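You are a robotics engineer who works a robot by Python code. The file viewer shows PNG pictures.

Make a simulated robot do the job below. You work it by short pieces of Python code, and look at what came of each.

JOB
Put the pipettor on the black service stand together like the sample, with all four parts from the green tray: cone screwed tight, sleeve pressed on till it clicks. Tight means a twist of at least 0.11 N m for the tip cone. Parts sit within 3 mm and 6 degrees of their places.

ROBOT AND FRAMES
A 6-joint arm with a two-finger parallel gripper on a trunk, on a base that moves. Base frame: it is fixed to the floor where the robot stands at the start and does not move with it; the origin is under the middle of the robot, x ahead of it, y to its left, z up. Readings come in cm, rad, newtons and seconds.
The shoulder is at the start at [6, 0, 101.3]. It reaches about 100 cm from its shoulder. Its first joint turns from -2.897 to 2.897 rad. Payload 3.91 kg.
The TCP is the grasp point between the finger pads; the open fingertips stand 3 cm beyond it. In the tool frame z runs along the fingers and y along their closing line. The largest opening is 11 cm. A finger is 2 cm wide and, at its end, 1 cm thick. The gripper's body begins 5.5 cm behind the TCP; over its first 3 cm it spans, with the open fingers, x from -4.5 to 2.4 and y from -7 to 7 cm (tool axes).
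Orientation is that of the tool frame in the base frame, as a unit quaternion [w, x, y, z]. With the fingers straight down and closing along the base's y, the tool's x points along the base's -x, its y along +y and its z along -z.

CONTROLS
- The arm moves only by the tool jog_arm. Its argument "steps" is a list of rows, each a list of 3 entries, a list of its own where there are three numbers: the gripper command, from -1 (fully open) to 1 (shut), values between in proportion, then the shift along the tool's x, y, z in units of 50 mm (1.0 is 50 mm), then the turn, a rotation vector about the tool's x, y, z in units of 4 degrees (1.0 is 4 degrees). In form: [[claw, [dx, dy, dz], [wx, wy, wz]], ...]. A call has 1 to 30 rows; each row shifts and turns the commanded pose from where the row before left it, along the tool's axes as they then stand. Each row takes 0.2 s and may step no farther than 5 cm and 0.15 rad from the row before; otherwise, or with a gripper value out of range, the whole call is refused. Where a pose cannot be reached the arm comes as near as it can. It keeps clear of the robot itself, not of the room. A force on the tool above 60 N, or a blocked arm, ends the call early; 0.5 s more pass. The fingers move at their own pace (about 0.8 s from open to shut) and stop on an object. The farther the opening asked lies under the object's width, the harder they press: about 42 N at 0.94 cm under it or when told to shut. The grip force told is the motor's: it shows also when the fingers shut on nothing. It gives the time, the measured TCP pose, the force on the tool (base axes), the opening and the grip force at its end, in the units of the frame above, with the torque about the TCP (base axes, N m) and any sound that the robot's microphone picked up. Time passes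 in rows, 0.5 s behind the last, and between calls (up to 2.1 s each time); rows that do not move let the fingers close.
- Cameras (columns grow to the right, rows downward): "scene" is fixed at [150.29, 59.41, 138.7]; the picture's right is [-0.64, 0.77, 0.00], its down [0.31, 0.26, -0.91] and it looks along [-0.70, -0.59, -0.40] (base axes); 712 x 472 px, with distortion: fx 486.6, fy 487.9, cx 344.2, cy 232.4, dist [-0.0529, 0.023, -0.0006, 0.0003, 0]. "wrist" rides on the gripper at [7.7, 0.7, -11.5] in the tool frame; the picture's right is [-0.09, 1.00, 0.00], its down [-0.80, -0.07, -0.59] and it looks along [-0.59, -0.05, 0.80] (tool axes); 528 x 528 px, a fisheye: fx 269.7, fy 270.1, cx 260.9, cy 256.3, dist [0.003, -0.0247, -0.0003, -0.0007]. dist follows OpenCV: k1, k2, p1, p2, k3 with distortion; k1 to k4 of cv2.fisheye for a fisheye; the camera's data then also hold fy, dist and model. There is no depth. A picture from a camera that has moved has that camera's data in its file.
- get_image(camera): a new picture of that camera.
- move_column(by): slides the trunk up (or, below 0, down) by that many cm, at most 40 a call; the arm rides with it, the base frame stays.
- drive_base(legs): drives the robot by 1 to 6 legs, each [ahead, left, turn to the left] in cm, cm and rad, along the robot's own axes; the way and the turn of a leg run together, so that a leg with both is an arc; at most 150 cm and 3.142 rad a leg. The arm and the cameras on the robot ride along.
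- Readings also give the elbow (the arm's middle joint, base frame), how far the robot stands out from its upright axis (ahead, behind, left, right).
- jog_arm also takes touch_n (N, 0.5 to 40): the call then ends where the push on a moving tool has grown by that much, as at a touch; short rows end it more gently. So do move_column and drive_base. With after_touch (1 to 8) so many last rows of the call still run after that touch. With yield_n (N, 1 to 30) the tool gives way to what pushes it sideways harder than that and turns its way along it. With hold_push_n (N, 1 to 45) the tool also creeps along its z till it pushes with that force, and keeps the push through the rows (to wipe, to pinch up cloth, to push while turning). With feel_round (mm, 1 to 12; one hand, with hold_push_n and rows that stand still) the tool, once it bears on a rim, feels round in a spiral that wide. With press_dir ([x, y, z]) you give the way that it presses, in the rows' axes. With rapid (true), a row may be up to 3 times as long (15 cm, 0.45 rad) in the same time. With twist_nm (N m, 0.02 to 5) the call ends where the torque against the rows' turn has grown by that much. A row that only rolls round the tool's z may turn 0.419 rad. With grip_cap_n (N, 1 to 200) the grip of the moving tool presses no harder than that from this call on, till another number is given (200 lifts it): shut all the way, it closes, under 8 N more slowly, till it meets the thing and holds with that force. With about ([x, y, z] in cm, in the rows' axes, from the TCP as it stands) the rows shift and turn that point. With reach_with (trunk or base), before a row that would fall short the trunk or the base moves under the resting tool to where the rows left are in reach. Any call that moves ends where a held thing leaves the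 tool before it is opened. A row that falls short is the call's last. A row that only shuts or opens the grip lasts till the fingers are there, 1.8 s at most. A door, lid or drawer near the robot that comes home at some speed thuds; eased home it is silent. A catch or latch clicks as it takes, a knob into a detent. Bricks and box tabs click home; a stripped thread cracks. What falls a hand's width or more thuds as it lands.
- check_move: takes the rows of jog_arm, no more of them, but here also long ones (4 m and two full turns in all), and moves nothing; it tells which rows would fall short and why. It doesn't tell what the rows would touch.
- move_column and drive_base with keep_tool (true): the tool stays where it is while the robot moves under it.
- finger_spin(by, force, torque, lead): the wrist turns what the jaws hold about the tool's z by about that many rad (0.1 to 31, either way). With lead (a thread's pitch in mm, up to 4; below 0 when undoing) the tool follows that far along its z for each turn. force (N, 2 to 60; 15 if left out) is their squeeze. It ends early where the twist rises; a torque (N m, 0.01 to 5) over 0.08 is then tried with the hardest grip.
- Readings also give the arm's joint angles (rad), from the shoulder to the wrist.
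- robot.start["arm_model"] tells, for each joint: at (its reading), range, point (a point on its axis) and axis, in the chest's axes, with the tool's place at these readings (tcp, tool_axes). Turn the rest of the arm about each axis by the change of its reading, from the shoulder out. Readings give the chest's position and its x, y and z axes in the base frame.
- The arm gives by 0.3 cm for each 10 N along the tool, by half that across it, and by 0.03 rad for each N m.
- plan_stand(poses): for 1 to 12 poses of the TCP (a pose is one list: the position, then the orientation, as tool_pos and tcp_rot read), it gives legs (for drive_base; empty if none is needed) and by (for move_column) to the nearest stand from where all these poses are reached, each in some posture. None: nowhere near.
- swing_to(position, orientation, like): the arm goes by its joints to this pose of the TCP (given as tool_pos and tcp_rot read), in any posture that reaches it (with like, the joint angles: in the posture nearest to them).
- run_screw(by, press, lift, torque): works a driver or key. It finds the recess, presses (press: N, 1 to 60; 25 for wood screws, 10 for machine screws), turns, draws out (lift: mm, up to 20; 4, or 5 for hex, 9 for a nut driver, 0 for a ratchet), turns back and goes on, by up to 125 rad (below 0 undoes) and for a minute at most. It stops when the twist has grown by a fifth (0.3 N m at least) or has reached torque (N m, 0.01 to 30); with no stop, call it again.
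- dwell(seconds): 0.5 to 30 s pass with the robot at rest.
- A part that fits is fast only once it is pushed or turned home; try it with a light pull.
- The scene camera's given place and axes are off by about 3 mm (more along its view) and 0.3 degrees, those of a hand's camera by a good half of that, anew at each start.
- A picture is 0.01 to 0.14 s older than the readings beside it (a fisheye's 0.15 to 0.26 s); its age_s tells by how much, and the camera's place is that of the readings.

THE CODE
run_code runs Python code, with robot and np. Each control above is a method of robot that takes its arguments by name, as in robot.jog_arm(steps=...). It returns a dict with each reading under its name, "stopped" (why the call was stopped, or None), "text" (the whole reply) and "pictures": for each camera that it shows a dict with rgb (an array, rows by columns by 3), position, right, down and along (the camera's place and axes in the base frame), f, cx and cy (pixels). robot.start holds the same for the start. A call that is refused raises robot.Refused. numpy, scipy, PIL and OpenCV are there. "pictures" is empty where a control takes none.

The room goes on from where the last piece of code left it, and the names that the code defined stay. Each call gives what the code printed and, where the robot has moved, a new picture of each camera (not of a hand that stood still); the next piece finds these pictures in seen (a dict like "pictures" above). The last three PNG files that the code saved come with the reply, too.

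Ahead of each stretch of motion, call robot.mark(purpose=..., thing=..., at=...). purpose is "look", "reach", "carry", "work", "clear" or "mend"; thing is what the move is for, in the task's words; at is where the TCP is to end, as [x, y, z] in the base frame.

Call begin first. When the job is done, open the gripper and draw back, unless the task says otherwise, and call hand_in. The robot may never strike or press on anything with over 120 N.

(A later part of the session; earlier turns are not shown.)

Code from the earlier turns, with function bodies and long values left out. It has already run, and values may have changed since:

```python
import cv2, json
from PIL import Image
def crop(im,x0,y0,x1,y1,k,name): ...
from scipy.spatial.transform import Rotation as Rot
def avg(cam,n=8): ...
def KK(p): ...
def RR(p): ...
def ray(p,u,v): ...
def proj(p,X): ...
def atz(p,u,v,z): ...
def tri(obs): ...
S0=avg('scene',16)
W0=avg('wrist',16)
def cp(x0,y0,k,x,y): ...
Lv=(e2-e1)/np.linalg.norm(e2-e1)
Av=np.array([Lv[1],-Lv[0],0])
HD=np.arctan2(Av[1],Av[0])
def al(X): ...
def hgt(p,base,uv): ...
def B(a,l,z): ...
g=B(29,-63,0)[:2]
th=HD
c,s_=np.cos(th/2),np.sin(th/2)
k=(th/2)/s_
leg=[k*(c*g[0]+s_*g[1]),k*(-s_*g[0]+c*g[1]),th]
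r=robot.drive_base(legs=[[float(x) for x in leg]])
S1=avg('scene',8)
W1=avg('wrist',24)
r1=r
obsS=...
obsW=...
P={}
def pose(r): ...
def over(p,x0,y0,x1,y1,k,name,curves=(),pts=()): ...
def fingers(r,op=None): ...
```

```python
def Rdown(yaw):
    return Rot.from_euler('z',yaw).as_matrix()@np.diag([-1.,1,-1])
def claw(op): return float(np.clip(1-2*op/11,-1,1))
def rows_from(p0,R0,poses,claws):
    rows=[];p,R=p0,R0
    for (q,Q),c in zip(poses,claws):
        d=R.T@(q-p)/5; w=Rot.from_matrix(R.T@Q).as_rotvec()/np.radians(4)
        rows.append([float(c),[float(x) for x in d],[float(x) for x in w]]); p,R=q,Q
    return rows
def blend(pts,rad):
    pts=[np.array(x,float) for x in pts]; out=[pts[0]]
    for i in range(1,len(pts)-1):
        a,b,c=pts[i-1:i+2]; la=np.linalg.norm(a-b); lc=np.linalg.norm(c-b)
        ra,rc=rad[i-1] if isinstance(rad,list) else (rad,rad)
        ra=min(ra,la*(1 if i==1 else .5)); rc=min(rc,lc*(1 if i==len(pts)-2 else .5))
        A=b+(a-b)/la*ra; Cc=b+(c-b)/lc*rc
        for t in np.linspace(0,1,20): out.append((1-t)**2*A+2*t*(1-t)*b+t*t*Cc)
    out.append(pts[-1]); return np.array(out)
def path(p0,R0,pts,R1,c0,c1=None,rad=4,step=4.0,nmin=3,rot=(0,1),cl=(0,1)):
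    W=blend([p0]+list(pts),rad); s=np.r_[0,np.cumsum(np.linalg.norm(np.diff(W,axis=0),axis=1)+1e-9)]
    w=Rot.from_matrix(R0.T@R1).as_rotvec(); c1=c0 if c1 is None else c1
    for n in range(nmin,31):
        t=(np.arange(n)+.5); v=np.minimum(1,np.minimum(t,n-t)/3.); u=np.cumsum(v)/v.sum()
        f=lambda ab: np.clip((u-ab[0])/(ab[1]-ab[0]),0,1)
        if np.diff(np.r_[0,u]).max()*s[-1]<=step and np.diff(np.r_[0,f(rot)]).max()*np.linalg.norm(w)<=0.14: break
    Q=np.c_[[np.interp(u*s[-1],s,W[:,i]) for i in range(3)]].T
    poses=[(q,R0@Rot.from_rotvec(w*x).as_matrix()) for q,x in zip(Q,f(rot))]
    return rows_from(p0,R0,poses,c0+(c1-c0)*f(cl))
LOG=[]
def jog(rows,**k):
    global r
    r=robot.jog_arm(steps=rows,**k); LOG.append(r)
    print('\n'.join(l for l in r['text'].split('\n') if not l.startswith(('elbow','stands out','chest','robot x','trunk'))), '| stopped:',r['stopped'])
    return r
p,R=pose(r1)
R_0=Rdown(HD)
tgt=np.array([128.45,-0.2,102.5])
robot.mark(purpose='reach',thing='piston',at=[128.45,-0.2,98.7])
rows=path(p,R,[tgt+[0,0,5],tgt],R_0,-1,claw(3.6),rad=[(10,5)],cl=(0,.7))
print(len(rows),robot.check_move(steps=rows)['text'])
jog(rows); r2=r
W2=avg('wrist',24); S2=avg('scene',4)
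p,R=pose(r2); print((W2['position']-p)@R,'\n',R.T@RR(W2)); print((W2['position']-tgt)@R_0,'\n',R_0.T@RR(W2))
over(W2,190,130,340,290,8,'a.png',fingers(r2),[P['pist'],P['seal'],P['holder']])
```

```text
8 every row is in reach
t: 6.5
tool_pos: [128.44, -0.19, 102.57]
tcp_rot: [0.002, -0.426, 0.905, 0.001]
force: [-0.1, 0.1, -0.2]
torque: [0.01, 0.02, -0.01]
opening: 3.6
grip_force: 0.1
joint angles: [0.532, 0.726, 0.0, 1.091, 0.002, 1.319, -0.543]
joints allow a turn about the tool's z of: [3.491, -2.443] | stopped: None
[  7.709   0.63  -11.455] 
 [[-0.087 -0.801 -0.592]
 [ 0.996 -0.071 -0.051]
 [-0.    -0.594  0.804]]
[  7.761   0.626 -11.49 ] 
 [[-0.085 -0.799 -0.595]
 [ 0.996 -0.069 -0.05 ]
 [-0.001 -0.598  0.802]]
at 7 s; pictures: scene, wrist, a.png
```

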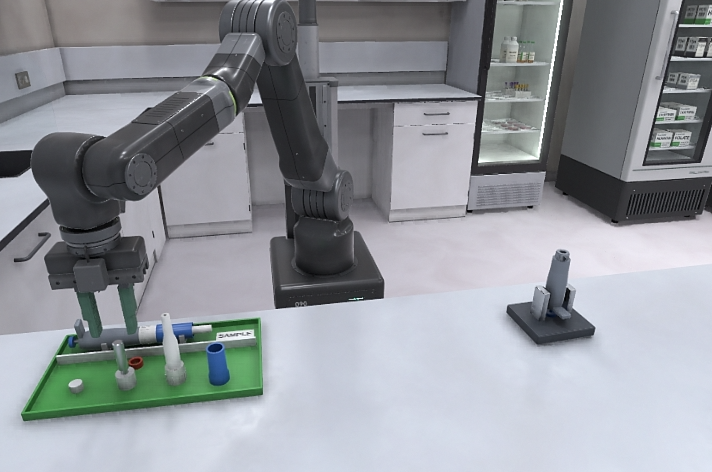

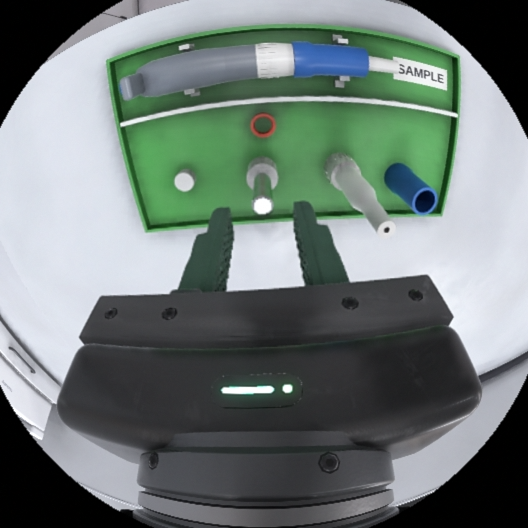

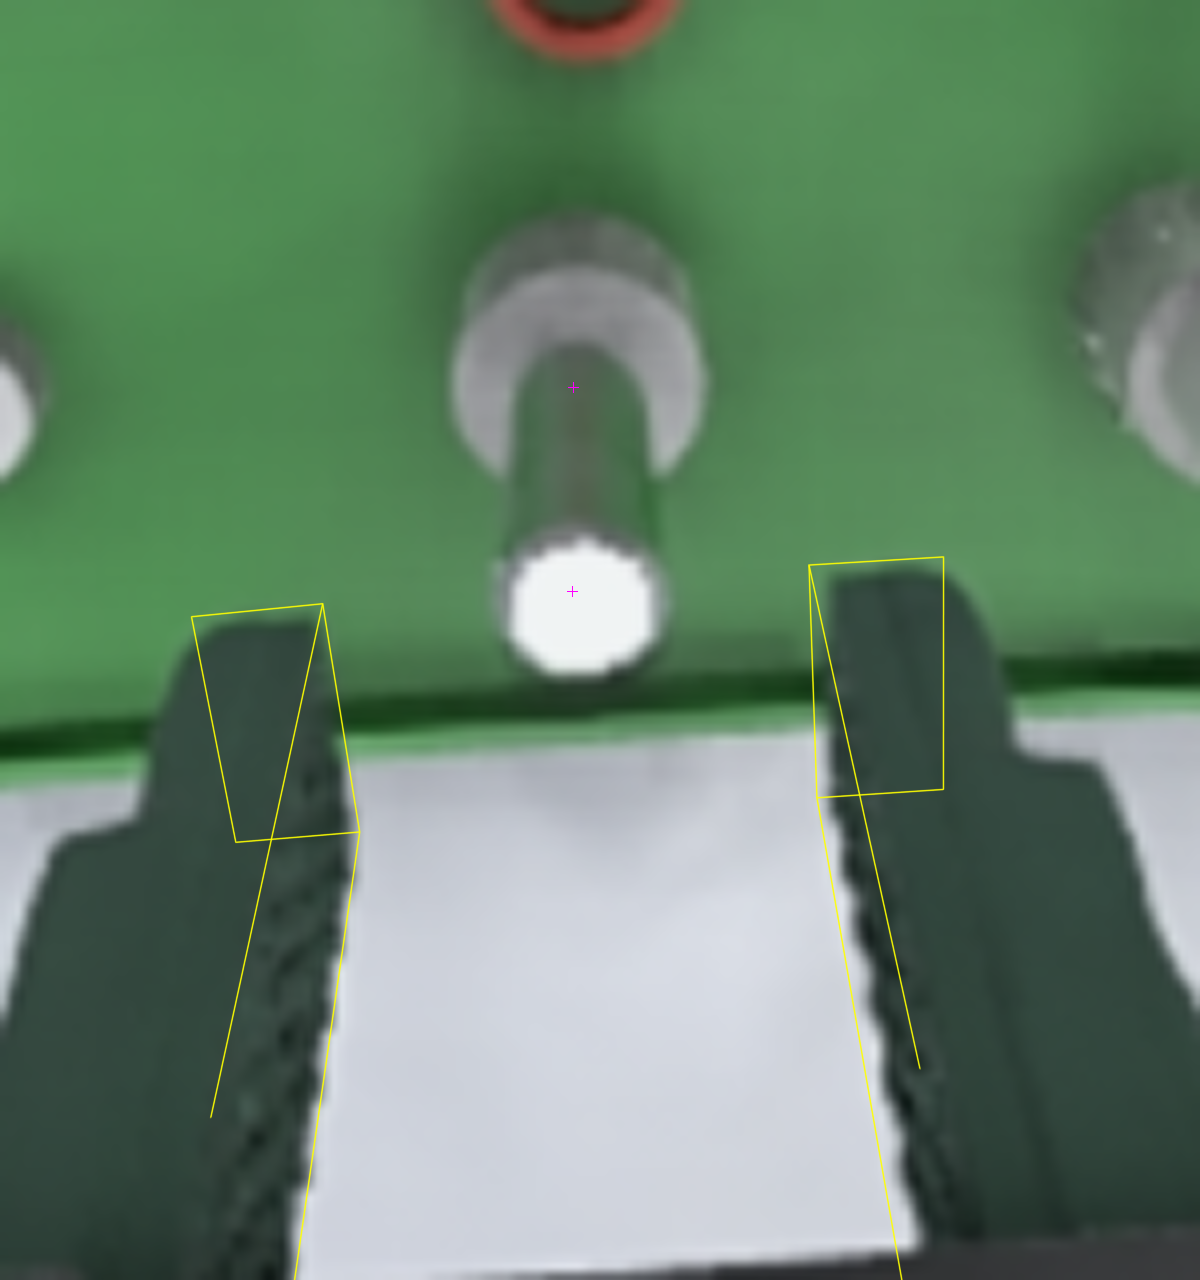

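```python
over(W2,235,100,295,225,10,'a.png',(),[P['pist'],P['seal'],P['holder']])
over(W2,315,140,450,245,10,'b.png',(),[P['cone'],P['sleeve']])
over(W2,110,25,410,125,5,'c.png')
```

```text
at 7 s; pictures: a.png, b.png, c.png
```

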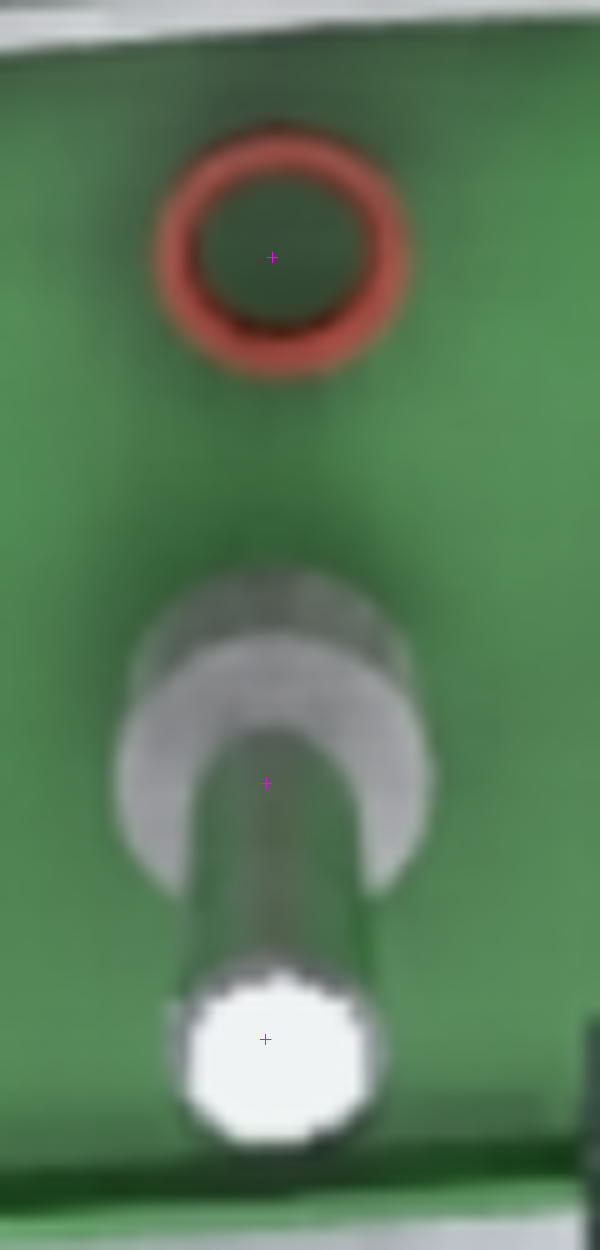

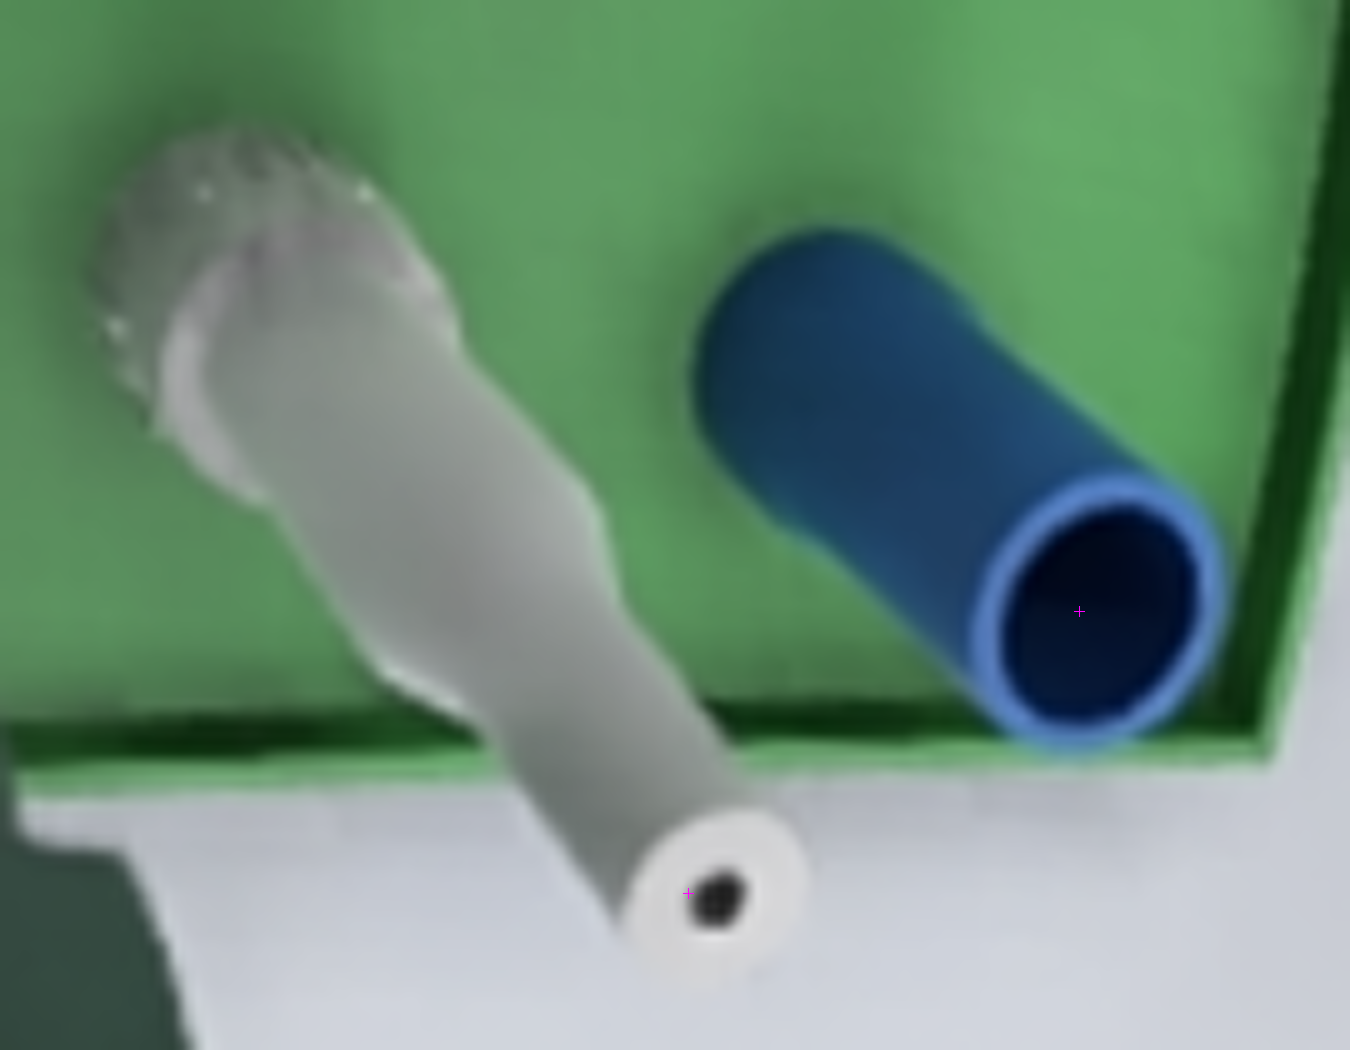

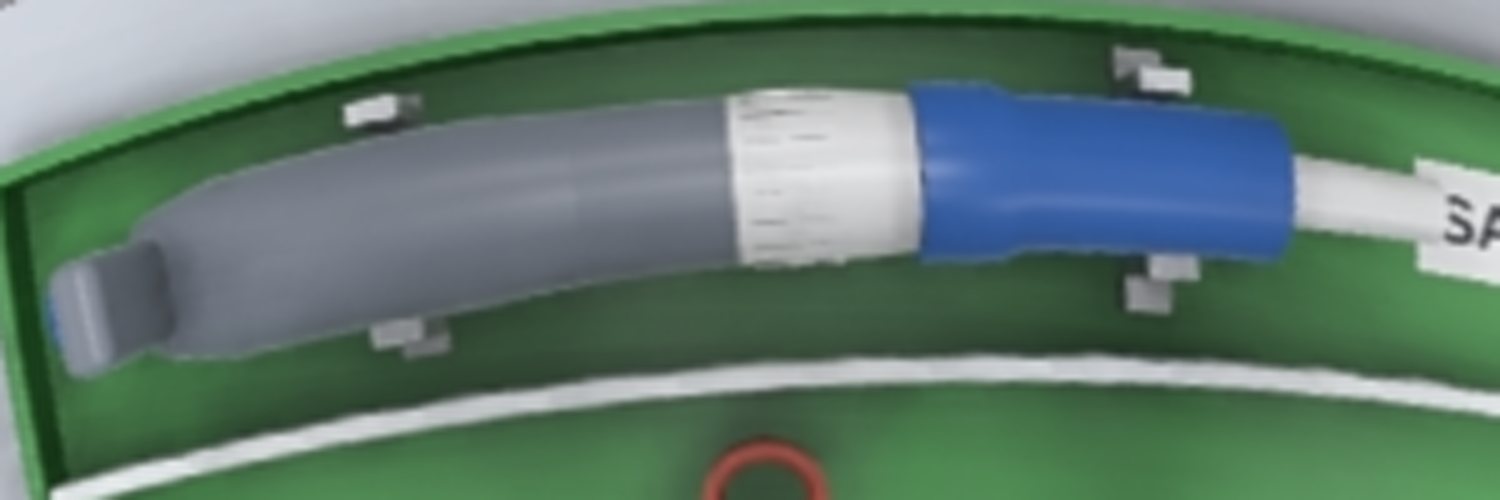

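```python
obsW2=dict(pist=cp(235,100,10,277,1058),seal=cp(235,100,10,282,257),holder=cp(235,100,10,273,782),cone=cp(315,140,10,717,898),sleeve=cp(315,140,10,1099,611))
for n in obsW2:
    X,e=tri([(W1,*obsW[n]),(W2,*obsW2[n])]); print(n,'ww',X,al(X),e)
    X,e=tri([(S0,*obsS[n]),(W1,*obsW[n]),(W2,*obsW2[n]),(W2,*obsW2[n])]); P[n]=X; print(n,'all',X,al(X),e)
def circ(c,rad,z=None,R=np.eye(3)):
    t=np.linspace(0,2*np.pi,61); c=np.array(c,float).copy()
    if z is not None: c[2]=z
    return c+np.c_[rad*np.cos(t),rad*np.sin(t),0*t]@R.T
cur=[circ(P['pist'],.7,97.6),circ(P['pist'],.7,93.2),circ(P['holder'],1.3),circ(P['holder'],1.3,90.3),circ(P['seal'],1.05),circ(P['seal'],.78),circ(P['seal'],1.05,90.3),
 circ(P['cone'],.55),circ(P['cone'],1.5,90.3),circ(P['cone'],1.45,93.3),circ(P['cone'],1.1,93.3),circ(P['cone'],1.0,97.3),circ(P['cone'],.7,98.3),circ(P['sleeve'],1.25),circ(P['sleeve'],.95),circ(P['sleeve'],1.5,90.3)]
over(W2,235,100,450,245,7,'a.png',cur)
over(S0,100,305,245,395,10,'b.png',cur)
for n,(x,y) in dict(a=(735,180),b=(920,175),c=(1297,190)).items(): print(n,al(atz(W2,*cp(110,25,5,x,y),93.6 if n!='c' else 93.4)))
print(al(atz(W2,*cp(110,25,5,765,385),91.8)))
```

```text
pist ww [128.326  -0.286  98.089] [ 81.766 -98.903  98.089] [array([0.3, 0.5]), array([-0.6, -1.1])]
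pist all [128.445  -0.152  97.794] [ 81.946 -98.91   97.794] [array([-0.6, -0.2]), array([1.1, 0.4]), array([-0.5, -0.6]), array([-0.5, -0.6])]
seal ww [125.344  -3.214  91.59 ] [ 77.609 -98.48   91.59 ] [array([0.3, 0.2]), array([-0.5, -0.5])]
seal all [125.415  -3.134  91.193] [ 77.715 -98.483  91.193] [array([-0.5, -0.2]), array([ 1. , -0.2]), array([-0.4,  0. ]), array([-0.4,  0. ])]
holder ww [128.306  -0.282  93.01 ] [ 81.757 -98.885  93.01 ] [array([0.1, 0.1]), array([-0.2, -0.3])]
holder all [128.449  -0.148  92.56 ] [ 81.952 -98.91   92.56 ] [array([-0.5, -0.2]), array([ 0.8, -0.3]), array([-0.3,  0.1]), array([-0.3,  0.1])]
cone ww [122.99    4.202 101.919] [ 81.81  -91.931 101.919] [array([0.1, 0.3]), array([-0.1, -0.5])]
cone all [123.059   4.419 101.625] [ 82.021 -91.845 101.625] [array([-0. , -0.6]), array([1.2, 0.1]), array([-1.2, -0.1]), array([-1.2, -0.1])]
sleeve ww [118.883   8.847  96.381] [ 82.76  -85.804  96.381] [array([0.1, 0.2]), array([-0.1, -0.3])]
sleeve all [118.883   9.103  96.043] [ 82.957 -85.64   96.043] [array([-0.1, -0.5]), array([ 1.1, -0. ]), array([-0.9,  0. ]), array([-0.9,  0. ])]
a [ 72.332 -98.443  93.6  ]
b [ 72.403 -95.85   93.6  ]
c [ 72.33  -90.107  93.4  ]
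[ 75.642 -98.29   91.8  ]
at 7 s; pictures: a.png, b.png
```

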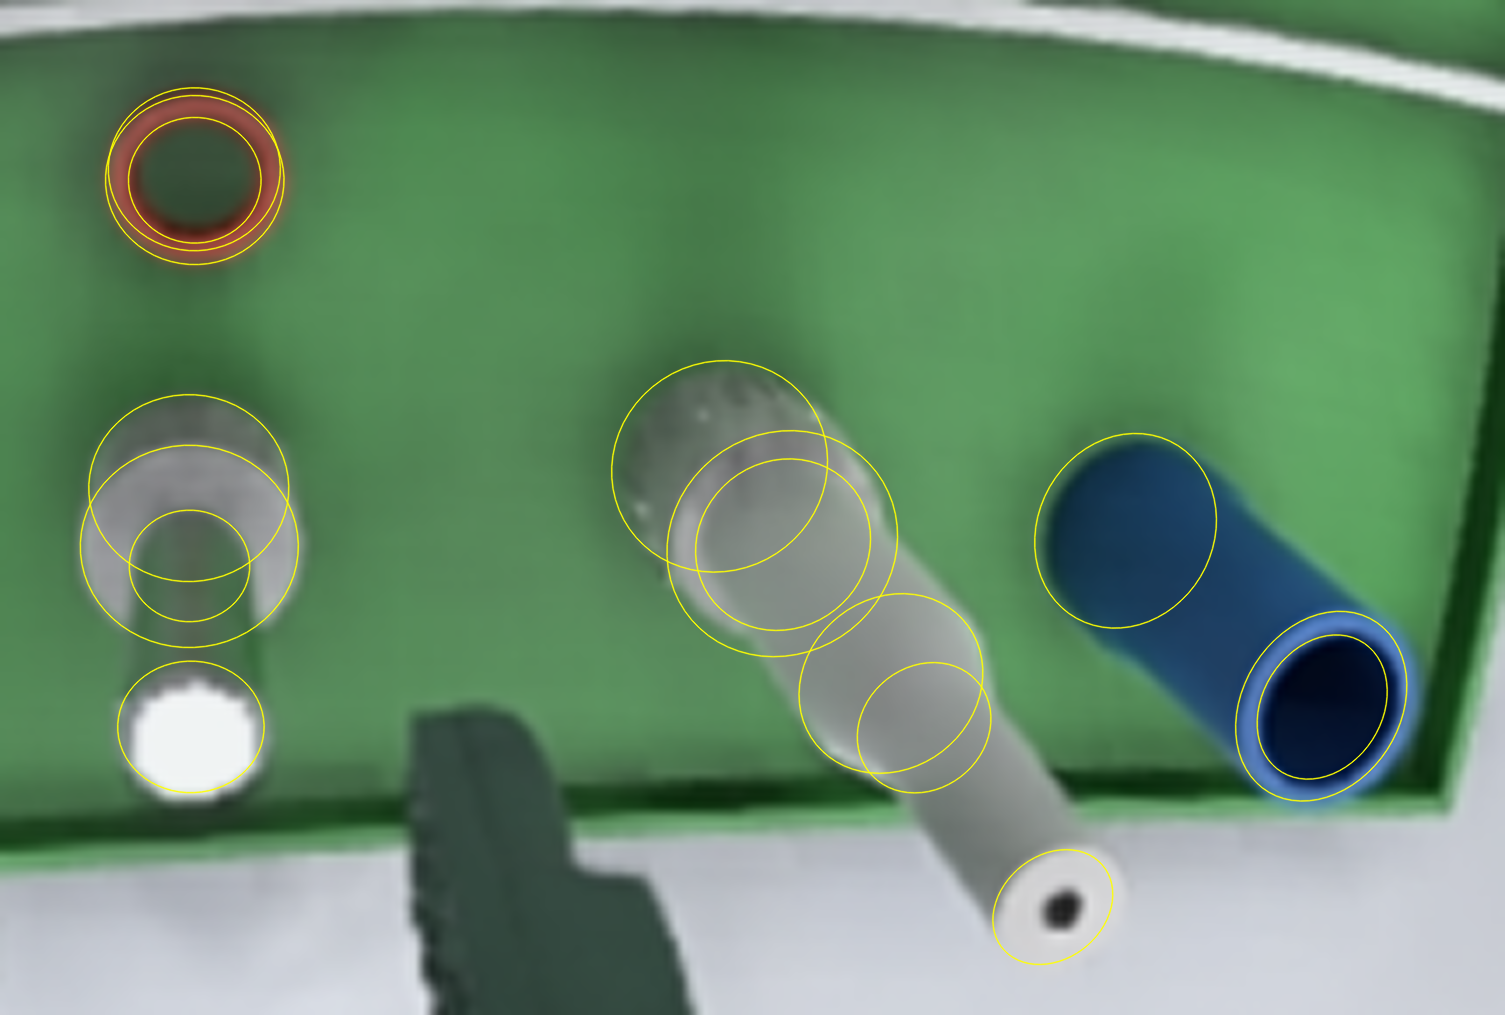

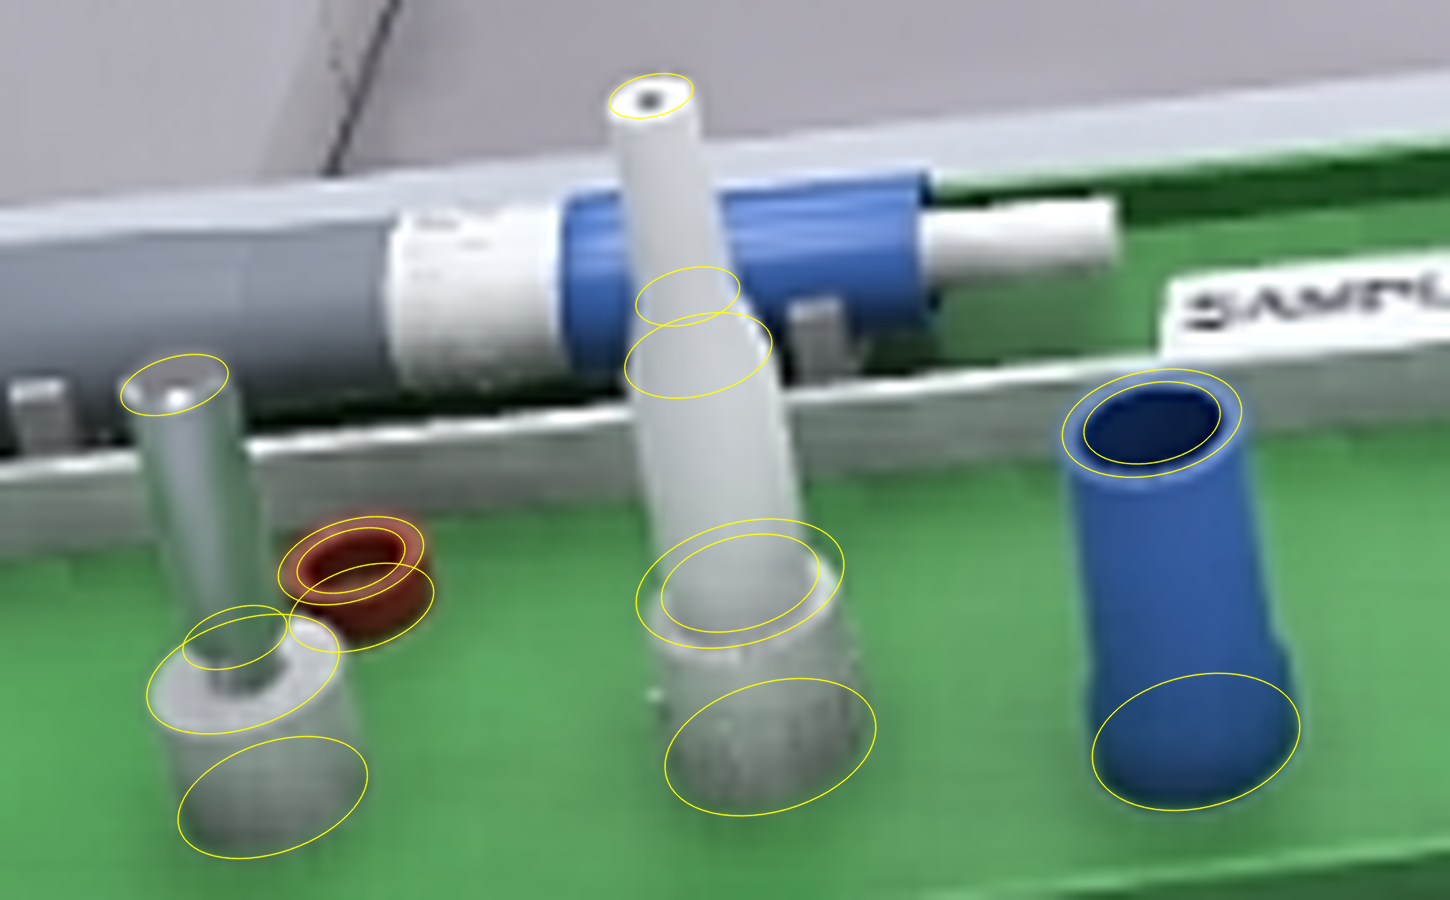

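```python
CAM_P=np.array([7.72,0.67,-11.5]); 
CAM_R=Rot.from_matrix([pose(a)[1].T@RR(b) for a,b in ((robot.start,W0),(r1,W1),(r2,W2))]).mean().as_matrix()
def est(r,W=None):
    W=W or r['pictures'].get('wrist') or robot.get_image(camera='wrist')['pictures']['wrist']
    p,R=pose(r); Rc=Rot.from_matrix(RR(W)@CAM_R.T).as_matrix(); Rm=Rot.from_matrix([R,Rc]).mean().as_matrix()
    return (p+W['position']-Rm@CAM_P)/2,Rm
p,R=est(r2); print(p,Rot.from_matrix(R_0.T@R).as_rotvec())
tgt=np.array([128.42,-0.19,98.8])
rows=path(p,R,[tgt],R_0,claw(3.6),step=1.5)+[[1,[0,0,0],[0,0,0]]]
jog(rows,grip_cap_n=25); r3=r
W3=avg('wrist',16); S3=avg('scene',4)
p,R=pose(r3); print((W3['position']-p)@R,est(r3)[0])
over(W3,210,150,320,290,8,'a.png',fingers(r3),[P['pist'],P['holder']])
over(S3,80,300,170,400,10,'b.png',fingers(r3),[P['pist'],P['holder']])
```

```text
[128.454  -0.198 102.545] [-0.    -0.004 -0.003]
t: 9.3
tool_pos: [128.4, -0.1, 98.84]
tcp_rot: [-0.001, -0.422, 0.906, -0.003]
force: [0.4, -0.2, -0.6]
torque: [-0.03, -0.03, 0.0]
opening: 1.3
grip_force: 24.6
joint angles: [0.529, 0.763, 0.0, 1.138, -0.007, 1.243, -0.527]
joints allow a turn about the tool's z of: [3.491, -2.443] | stopped: None
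[  7.765   0.843 -11.44 ] [128.311  -0.066  98.804]
at 9 s; pictures: scene, wrist, a.png, b.png
```

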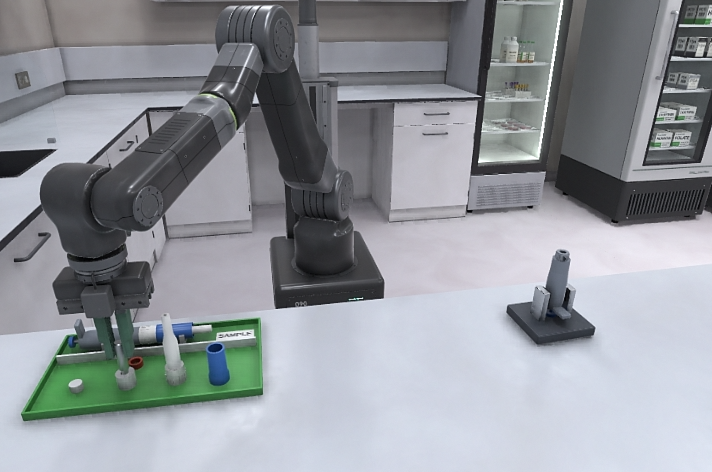

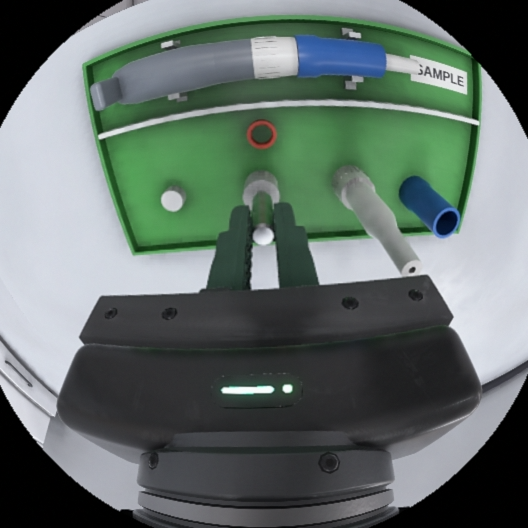

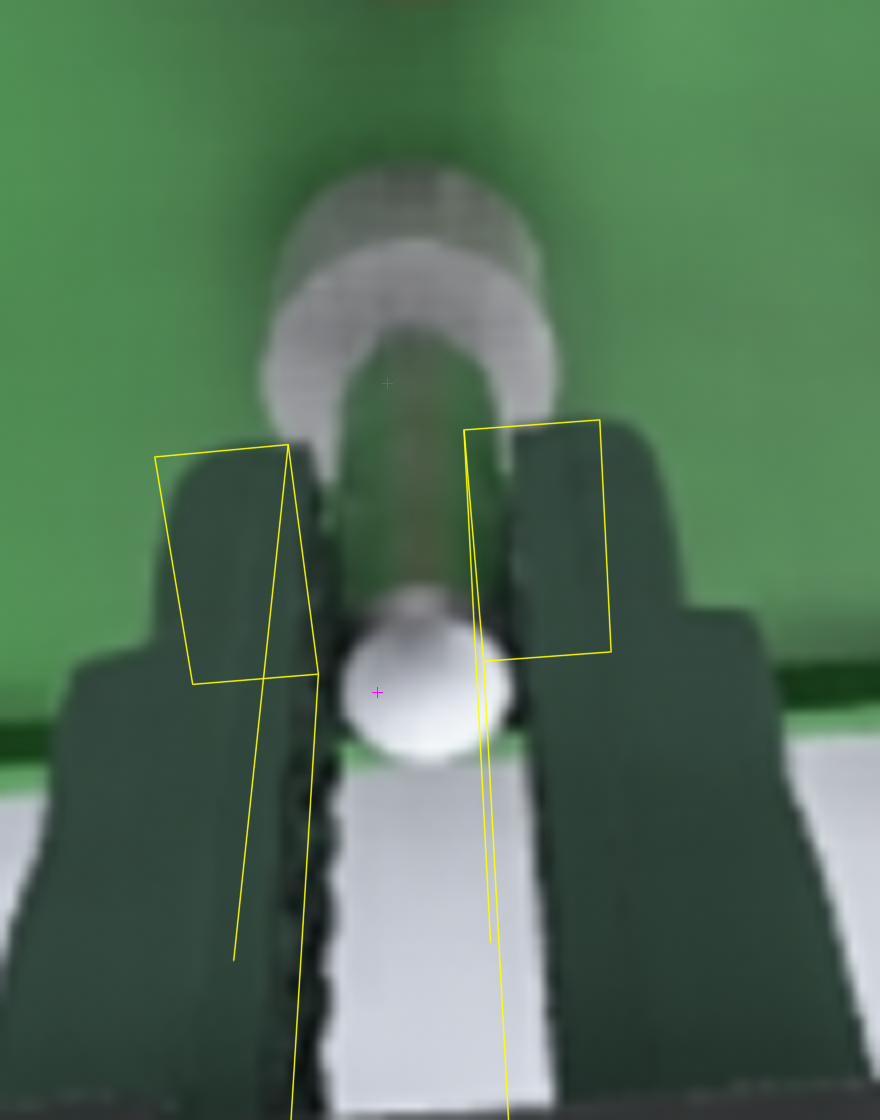

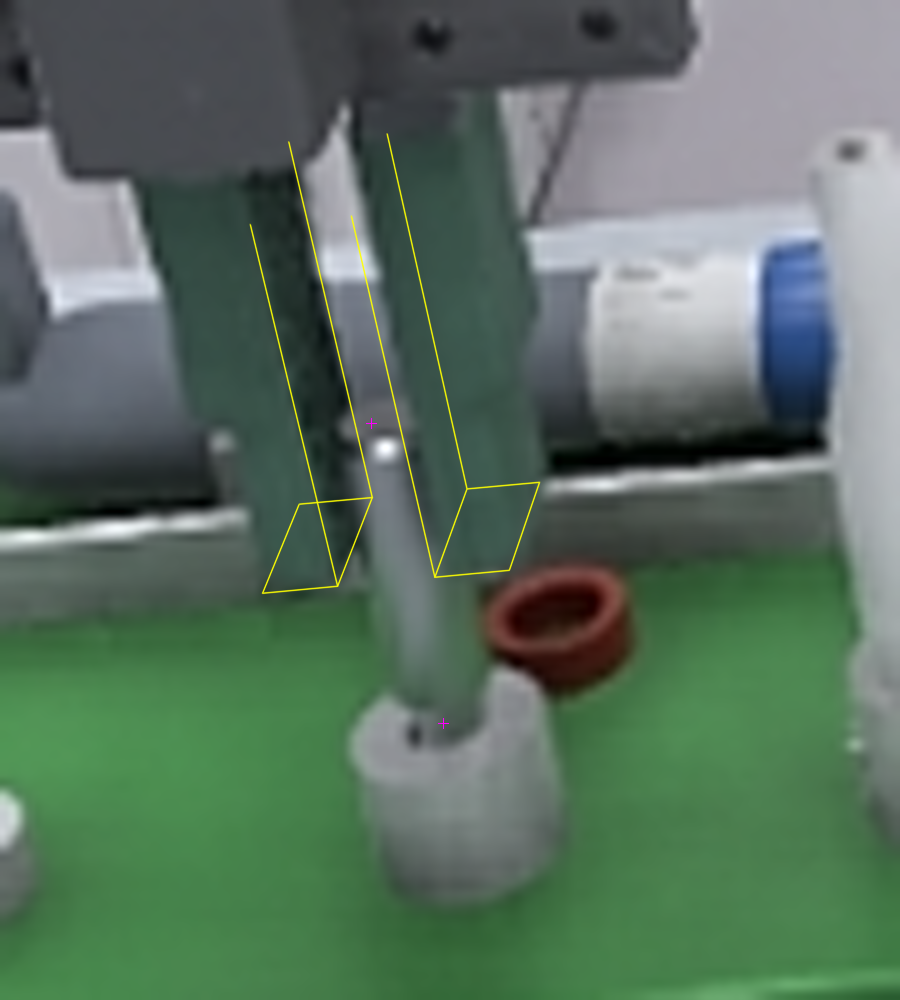

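```python
c1=atz(S0,*cp(490,235,8,145,562),91.3);c3=atz(S0,*cp(490,235,8,845,738),91.3);C=(c1+c3)/2
obsS['bore']=cp(490,235,8,582,134)
P['bore']=hgt(S0,C,obsS['bore']); print(P['bore'])
R_S=Rdown(np.pi/2)
p,R=np.array([128.38,-0.14,98.8]),R_0
tgt=np.r_[P['bore'][:2],114.7]
robot.mark(purpose='carry',thing='piston to the pipettor on the service stand',at=[*P['bore'][:2].tolist(),109.3])
rows=path(p,R,[np.r_[p[:2],118],np.r_[tgt[:2],118],tgt],R_S,1,rad=[(8,8),(12,3)],rot=(.2,.9),step=4.4)
print(len(rows),robot.check_move(steps=rows)['text'])
jog(rows); r4=r
W4=avg('wrist',24); S4=avg('scene',6)
print(tgt,est(r4)[0])
over(W4,205,110,325,260,8,'a.png',(),[P['bore']])
over(S4,535,170,605,280,11,'b.png',fingers(r4),[P['bore']])
```

```text
[ 72.462  41.173 103.748]
23 every row is in reach
t: 15.1
tool_pos: [72.54, 41.26, 114.76]
tcp_rot: [-0.001, -0.707, 0.708, -0.001]
force: [-0.5, 0.9, -0.3]
torque: [0.01, -0.02, 0.02]
opening: 1.3
grip_force: 24.6
joint angles: [-0.785, 0.555, 0.0, 1.023, 0.0, 1.566, 0.089]
joints allow a turn about the tool's z of: [2.793, -2.967] | stopped: None
[ 72.462  41.173 114.7  ] [ 72.533  41.235 114.695]
at 15 s; pictures: scene, wrist, a.png, b.png
```

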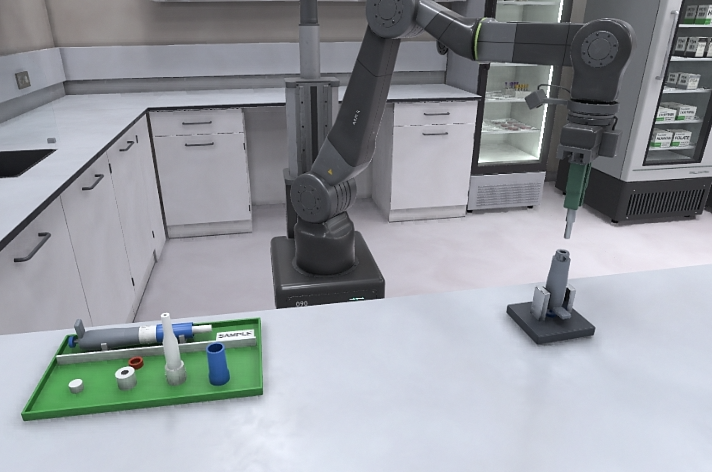

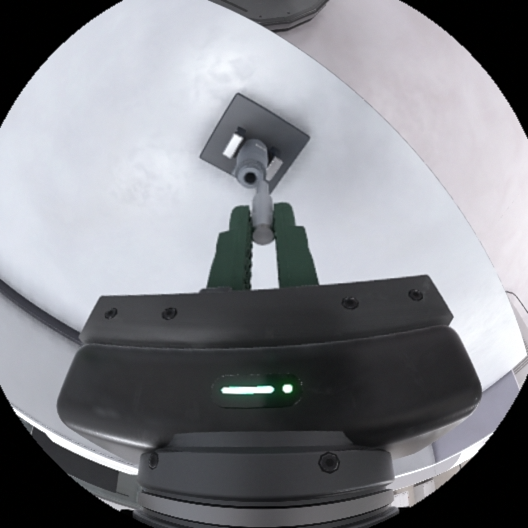

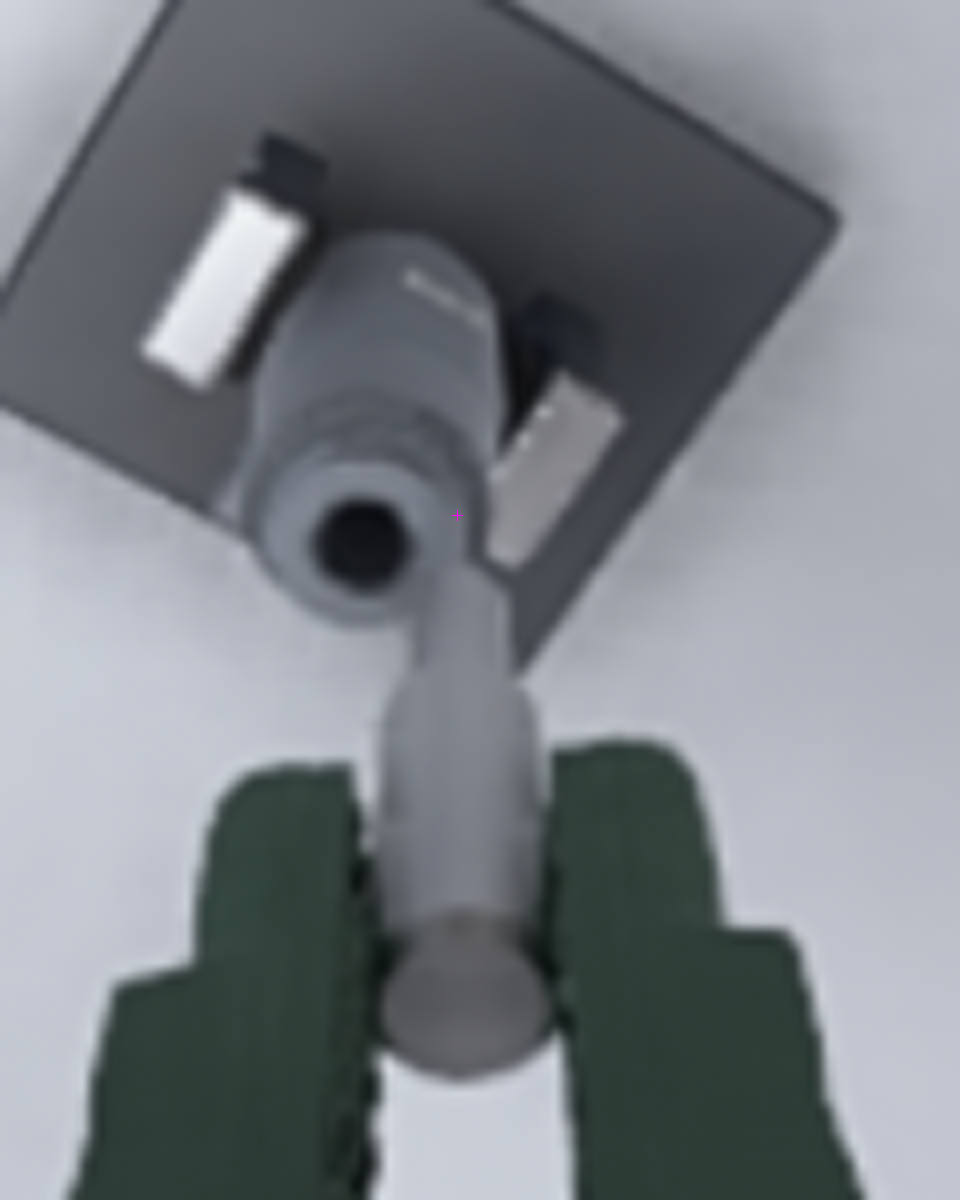

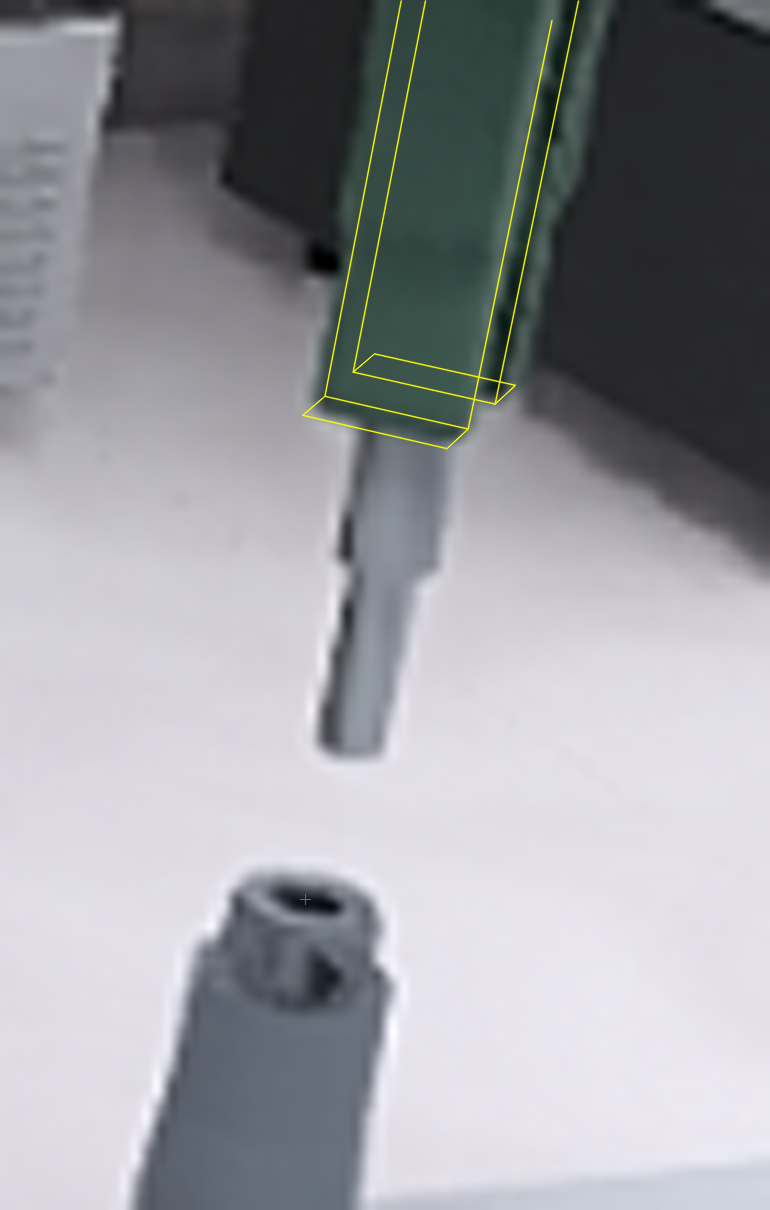

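```python
def wcam(W,p,R):
    q=dict(W); q['position']=p+R@CAM_P; M=R@CAM_R; q['right'],q['down'],q['along']=M.T; return q
prs=((robot.start,W0),(r1,W1),(r2,W2),(r3,W3),(r4,W4))
print([ (b['position']-pose(a)[0])@pose(a)[1] for a,b in prs])
CAM_R=Rot.from_matrix([pose(a)[1].T@RR(b) for a,b in prs]).mean().as_matrix(); CAM_P=np.array([7.72,0.70,-11.5]); print(CAM_R)
p4,R4=est(r4); print(p4,Rot.from_matrix(R_S.T@R4).as_rotvec())
V4=wcam(W4,p4,R4)
def darkc(im,u,v,rad,sign=1):
    g=im.astype(float).mean(2)*sign; y,x=np.mgrid[:g.shape[0],:g.shape[1]]; m=np.hypot(x-u,y-v)<rad
    lo=g[m].min(); hi=np.percentile(g[m],75); w=np.clip((hi-g)/(hi-lo)*1.4-.3,0,1)*m
    return (w*x).sum()/w.sum(),(w*y).sum()/w.sum(),np.sqrt(w.sum()/np.pi)
bw=darkc(W4['rgb'],*cp(205,110,8,362,545),9); bs=darkc(S4['rgb'],*cp(535,170,11,305,900),4); print(bw,bs,obsS['bore'])
Xb,e=tri([(S4,*cp(535,170,11,305,900)),(V4,*bw[:2])]); print(Xb,e,(Xb-p4)@R4)
def tc(p,R,x,y,z,rad): return circ(p+R@np.array([x,y,z]),rad,R=R)
cur=[circ(Xb,.55),circ(Xb,1.0),tc(p4,R4,0,0,1.0,.7),tc(p4,R4,0,0,5.5,.7),tc(p4,R4,0,0,8.5,.48)]
over(V4,232,155,292,255,13,'a.png',cur)
over(S4,545,200,590,265,20,'b.png',cur)
```

```text
[array([  7.679,   0.735, -11.59 ]), array([  7.781,   0.64 , -11.475]), array([  7.709,   0.63 , -11.455]), array([  7.765,   0.843, -11.44 ]), array([  7.773,   0.679, -11.368])]
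[[-0.088 -0.801 -0.592]
 [ 0.996 -0.071 -0.052]
 [-0.    -0.595  0.804]]
[ 72.549  41.237 114.696] [0.    0.002 0.001]
(np.float64(249.98258076192198), np.float64(177.570265134377), np.float64(5.530659644765296)) (np.float64(562.3618504511127), np.float64(251.72524215443343), np.float64(1.8285300893516307)) (562.3125, 251.3125)
[ 73.457  41.351 104.161] [array([-0.4,  0. ]), array([0.3, 0.5])] [-0.139 -0.906 10.535]
at 15 s; pictures: a.png, b.png
```

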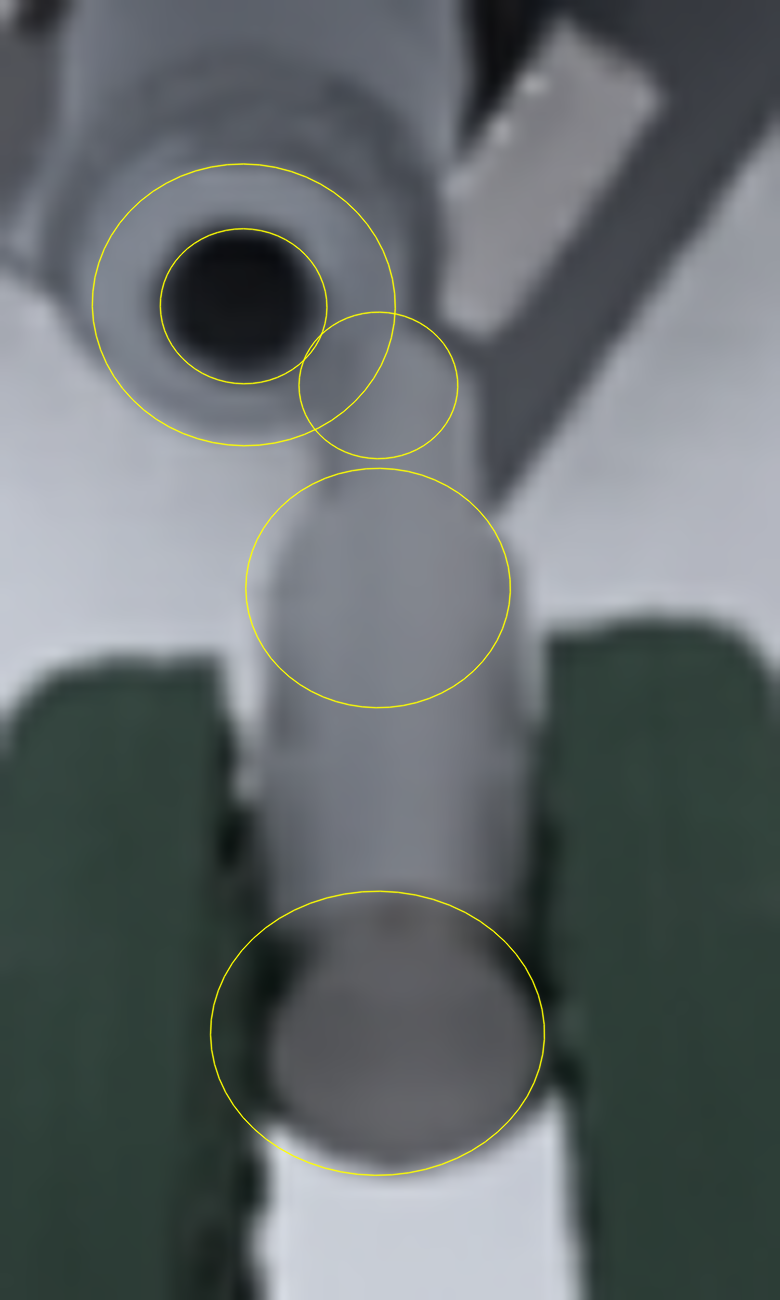

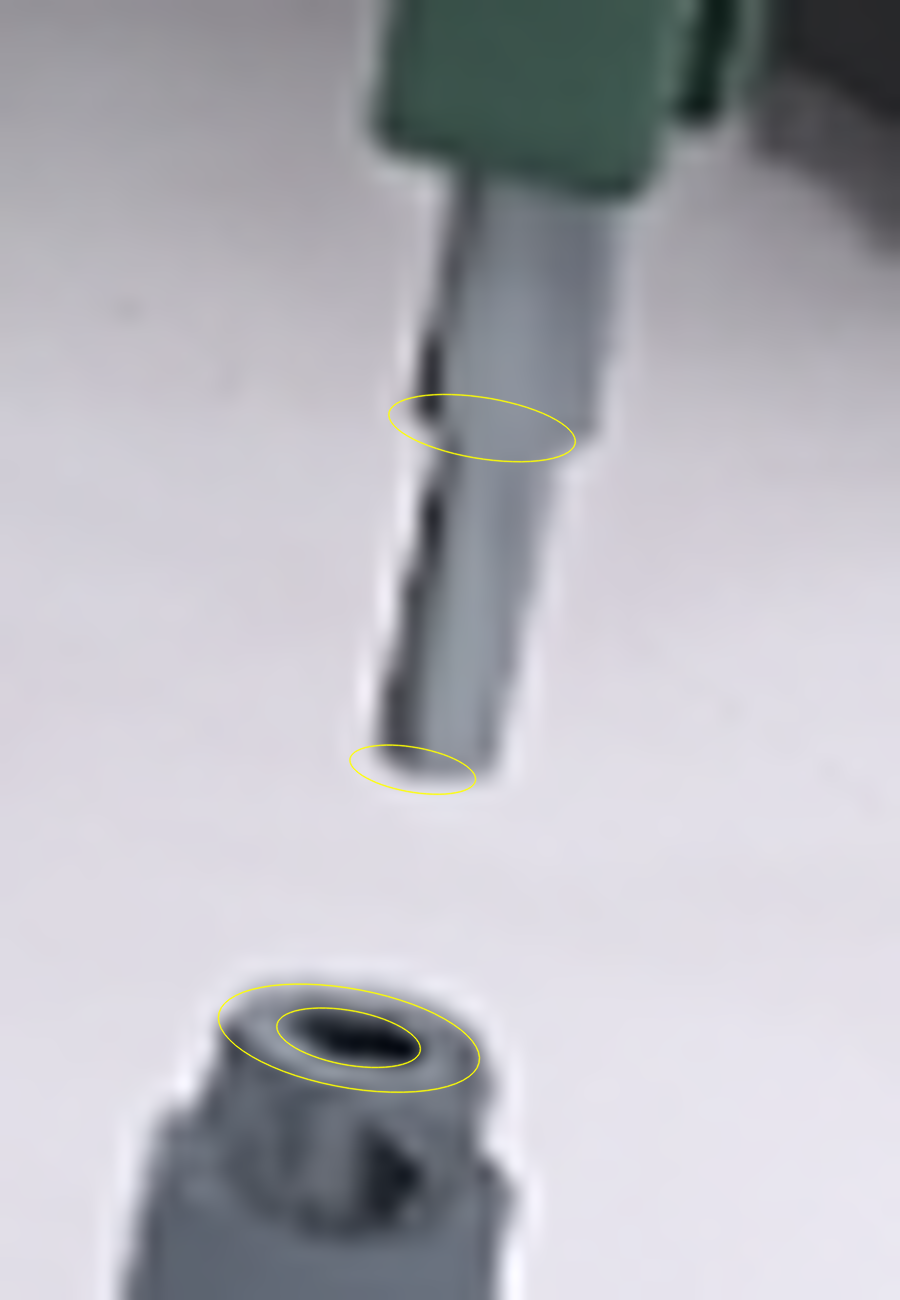

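```python
def rel(d,c,n=3,w=(0,0,0)):
    return [[float(c),(np.array(d,float)/5/n).tolist(),(np.array(w,float)/np.radians(4)/n).tolist()] for i in range(n)]
robot.mark(purpose='carry',thing='piston into the bore of the pipettor',at=[73.59,41.32,109.7])
jog(rel([-0.06,-0.8,0.7],1,1)+rel([-0.02,-0.245,0.95],1,1)); r5=r
W5=avg('wrist',24); S5=avg('scene',6)
p5,R5=est(r5); print(p5,Rot.from_matrix(R_S.T@R5).as_rotvec())
p5=(p5+p4+R_S@[-.08,-1.045,1.65])/2; R5=R_S; V5=wcam(W5,p5,R5)
cur=[tc(p5,R5,-.13,.12,8.88,.53),tc(p5,R5,-.13,.12,8.88,1.02),tc(p5,R5,-.13,.12,5.5,.7),tc(p5,R5,-.13,.12,8.47,.46)]
over(V5,232,150,292,250,13,'a.png',cur)
over(S5,545,215,590,270,20,'b.png',cur)
over(S5,545,215,590,270,20,'c.png')
```

```text
t: 15.9
tool_pos: [73.75, 41.38, 113.02]
tcp_rot: [-0.001, -0.707, 0.708, -0.002]
force: [-0.5, 0.5, -0.4]
torque: [0.0, -0.01, -0.02]
opening: 1.3
grip_force: 24.5
joint angles: [-0.766, 0.565, 0.0, 1.052, 0.0, 1.525, 0.07]
joints allow a turn about the tool's z of: [2.793, -2.967] | stopped: None
[ 73.669  41.384 112.961] [0.001 0.004 0.001]
at 16 s; pictures: scene, wrist, a.png, b.png, c.png
```

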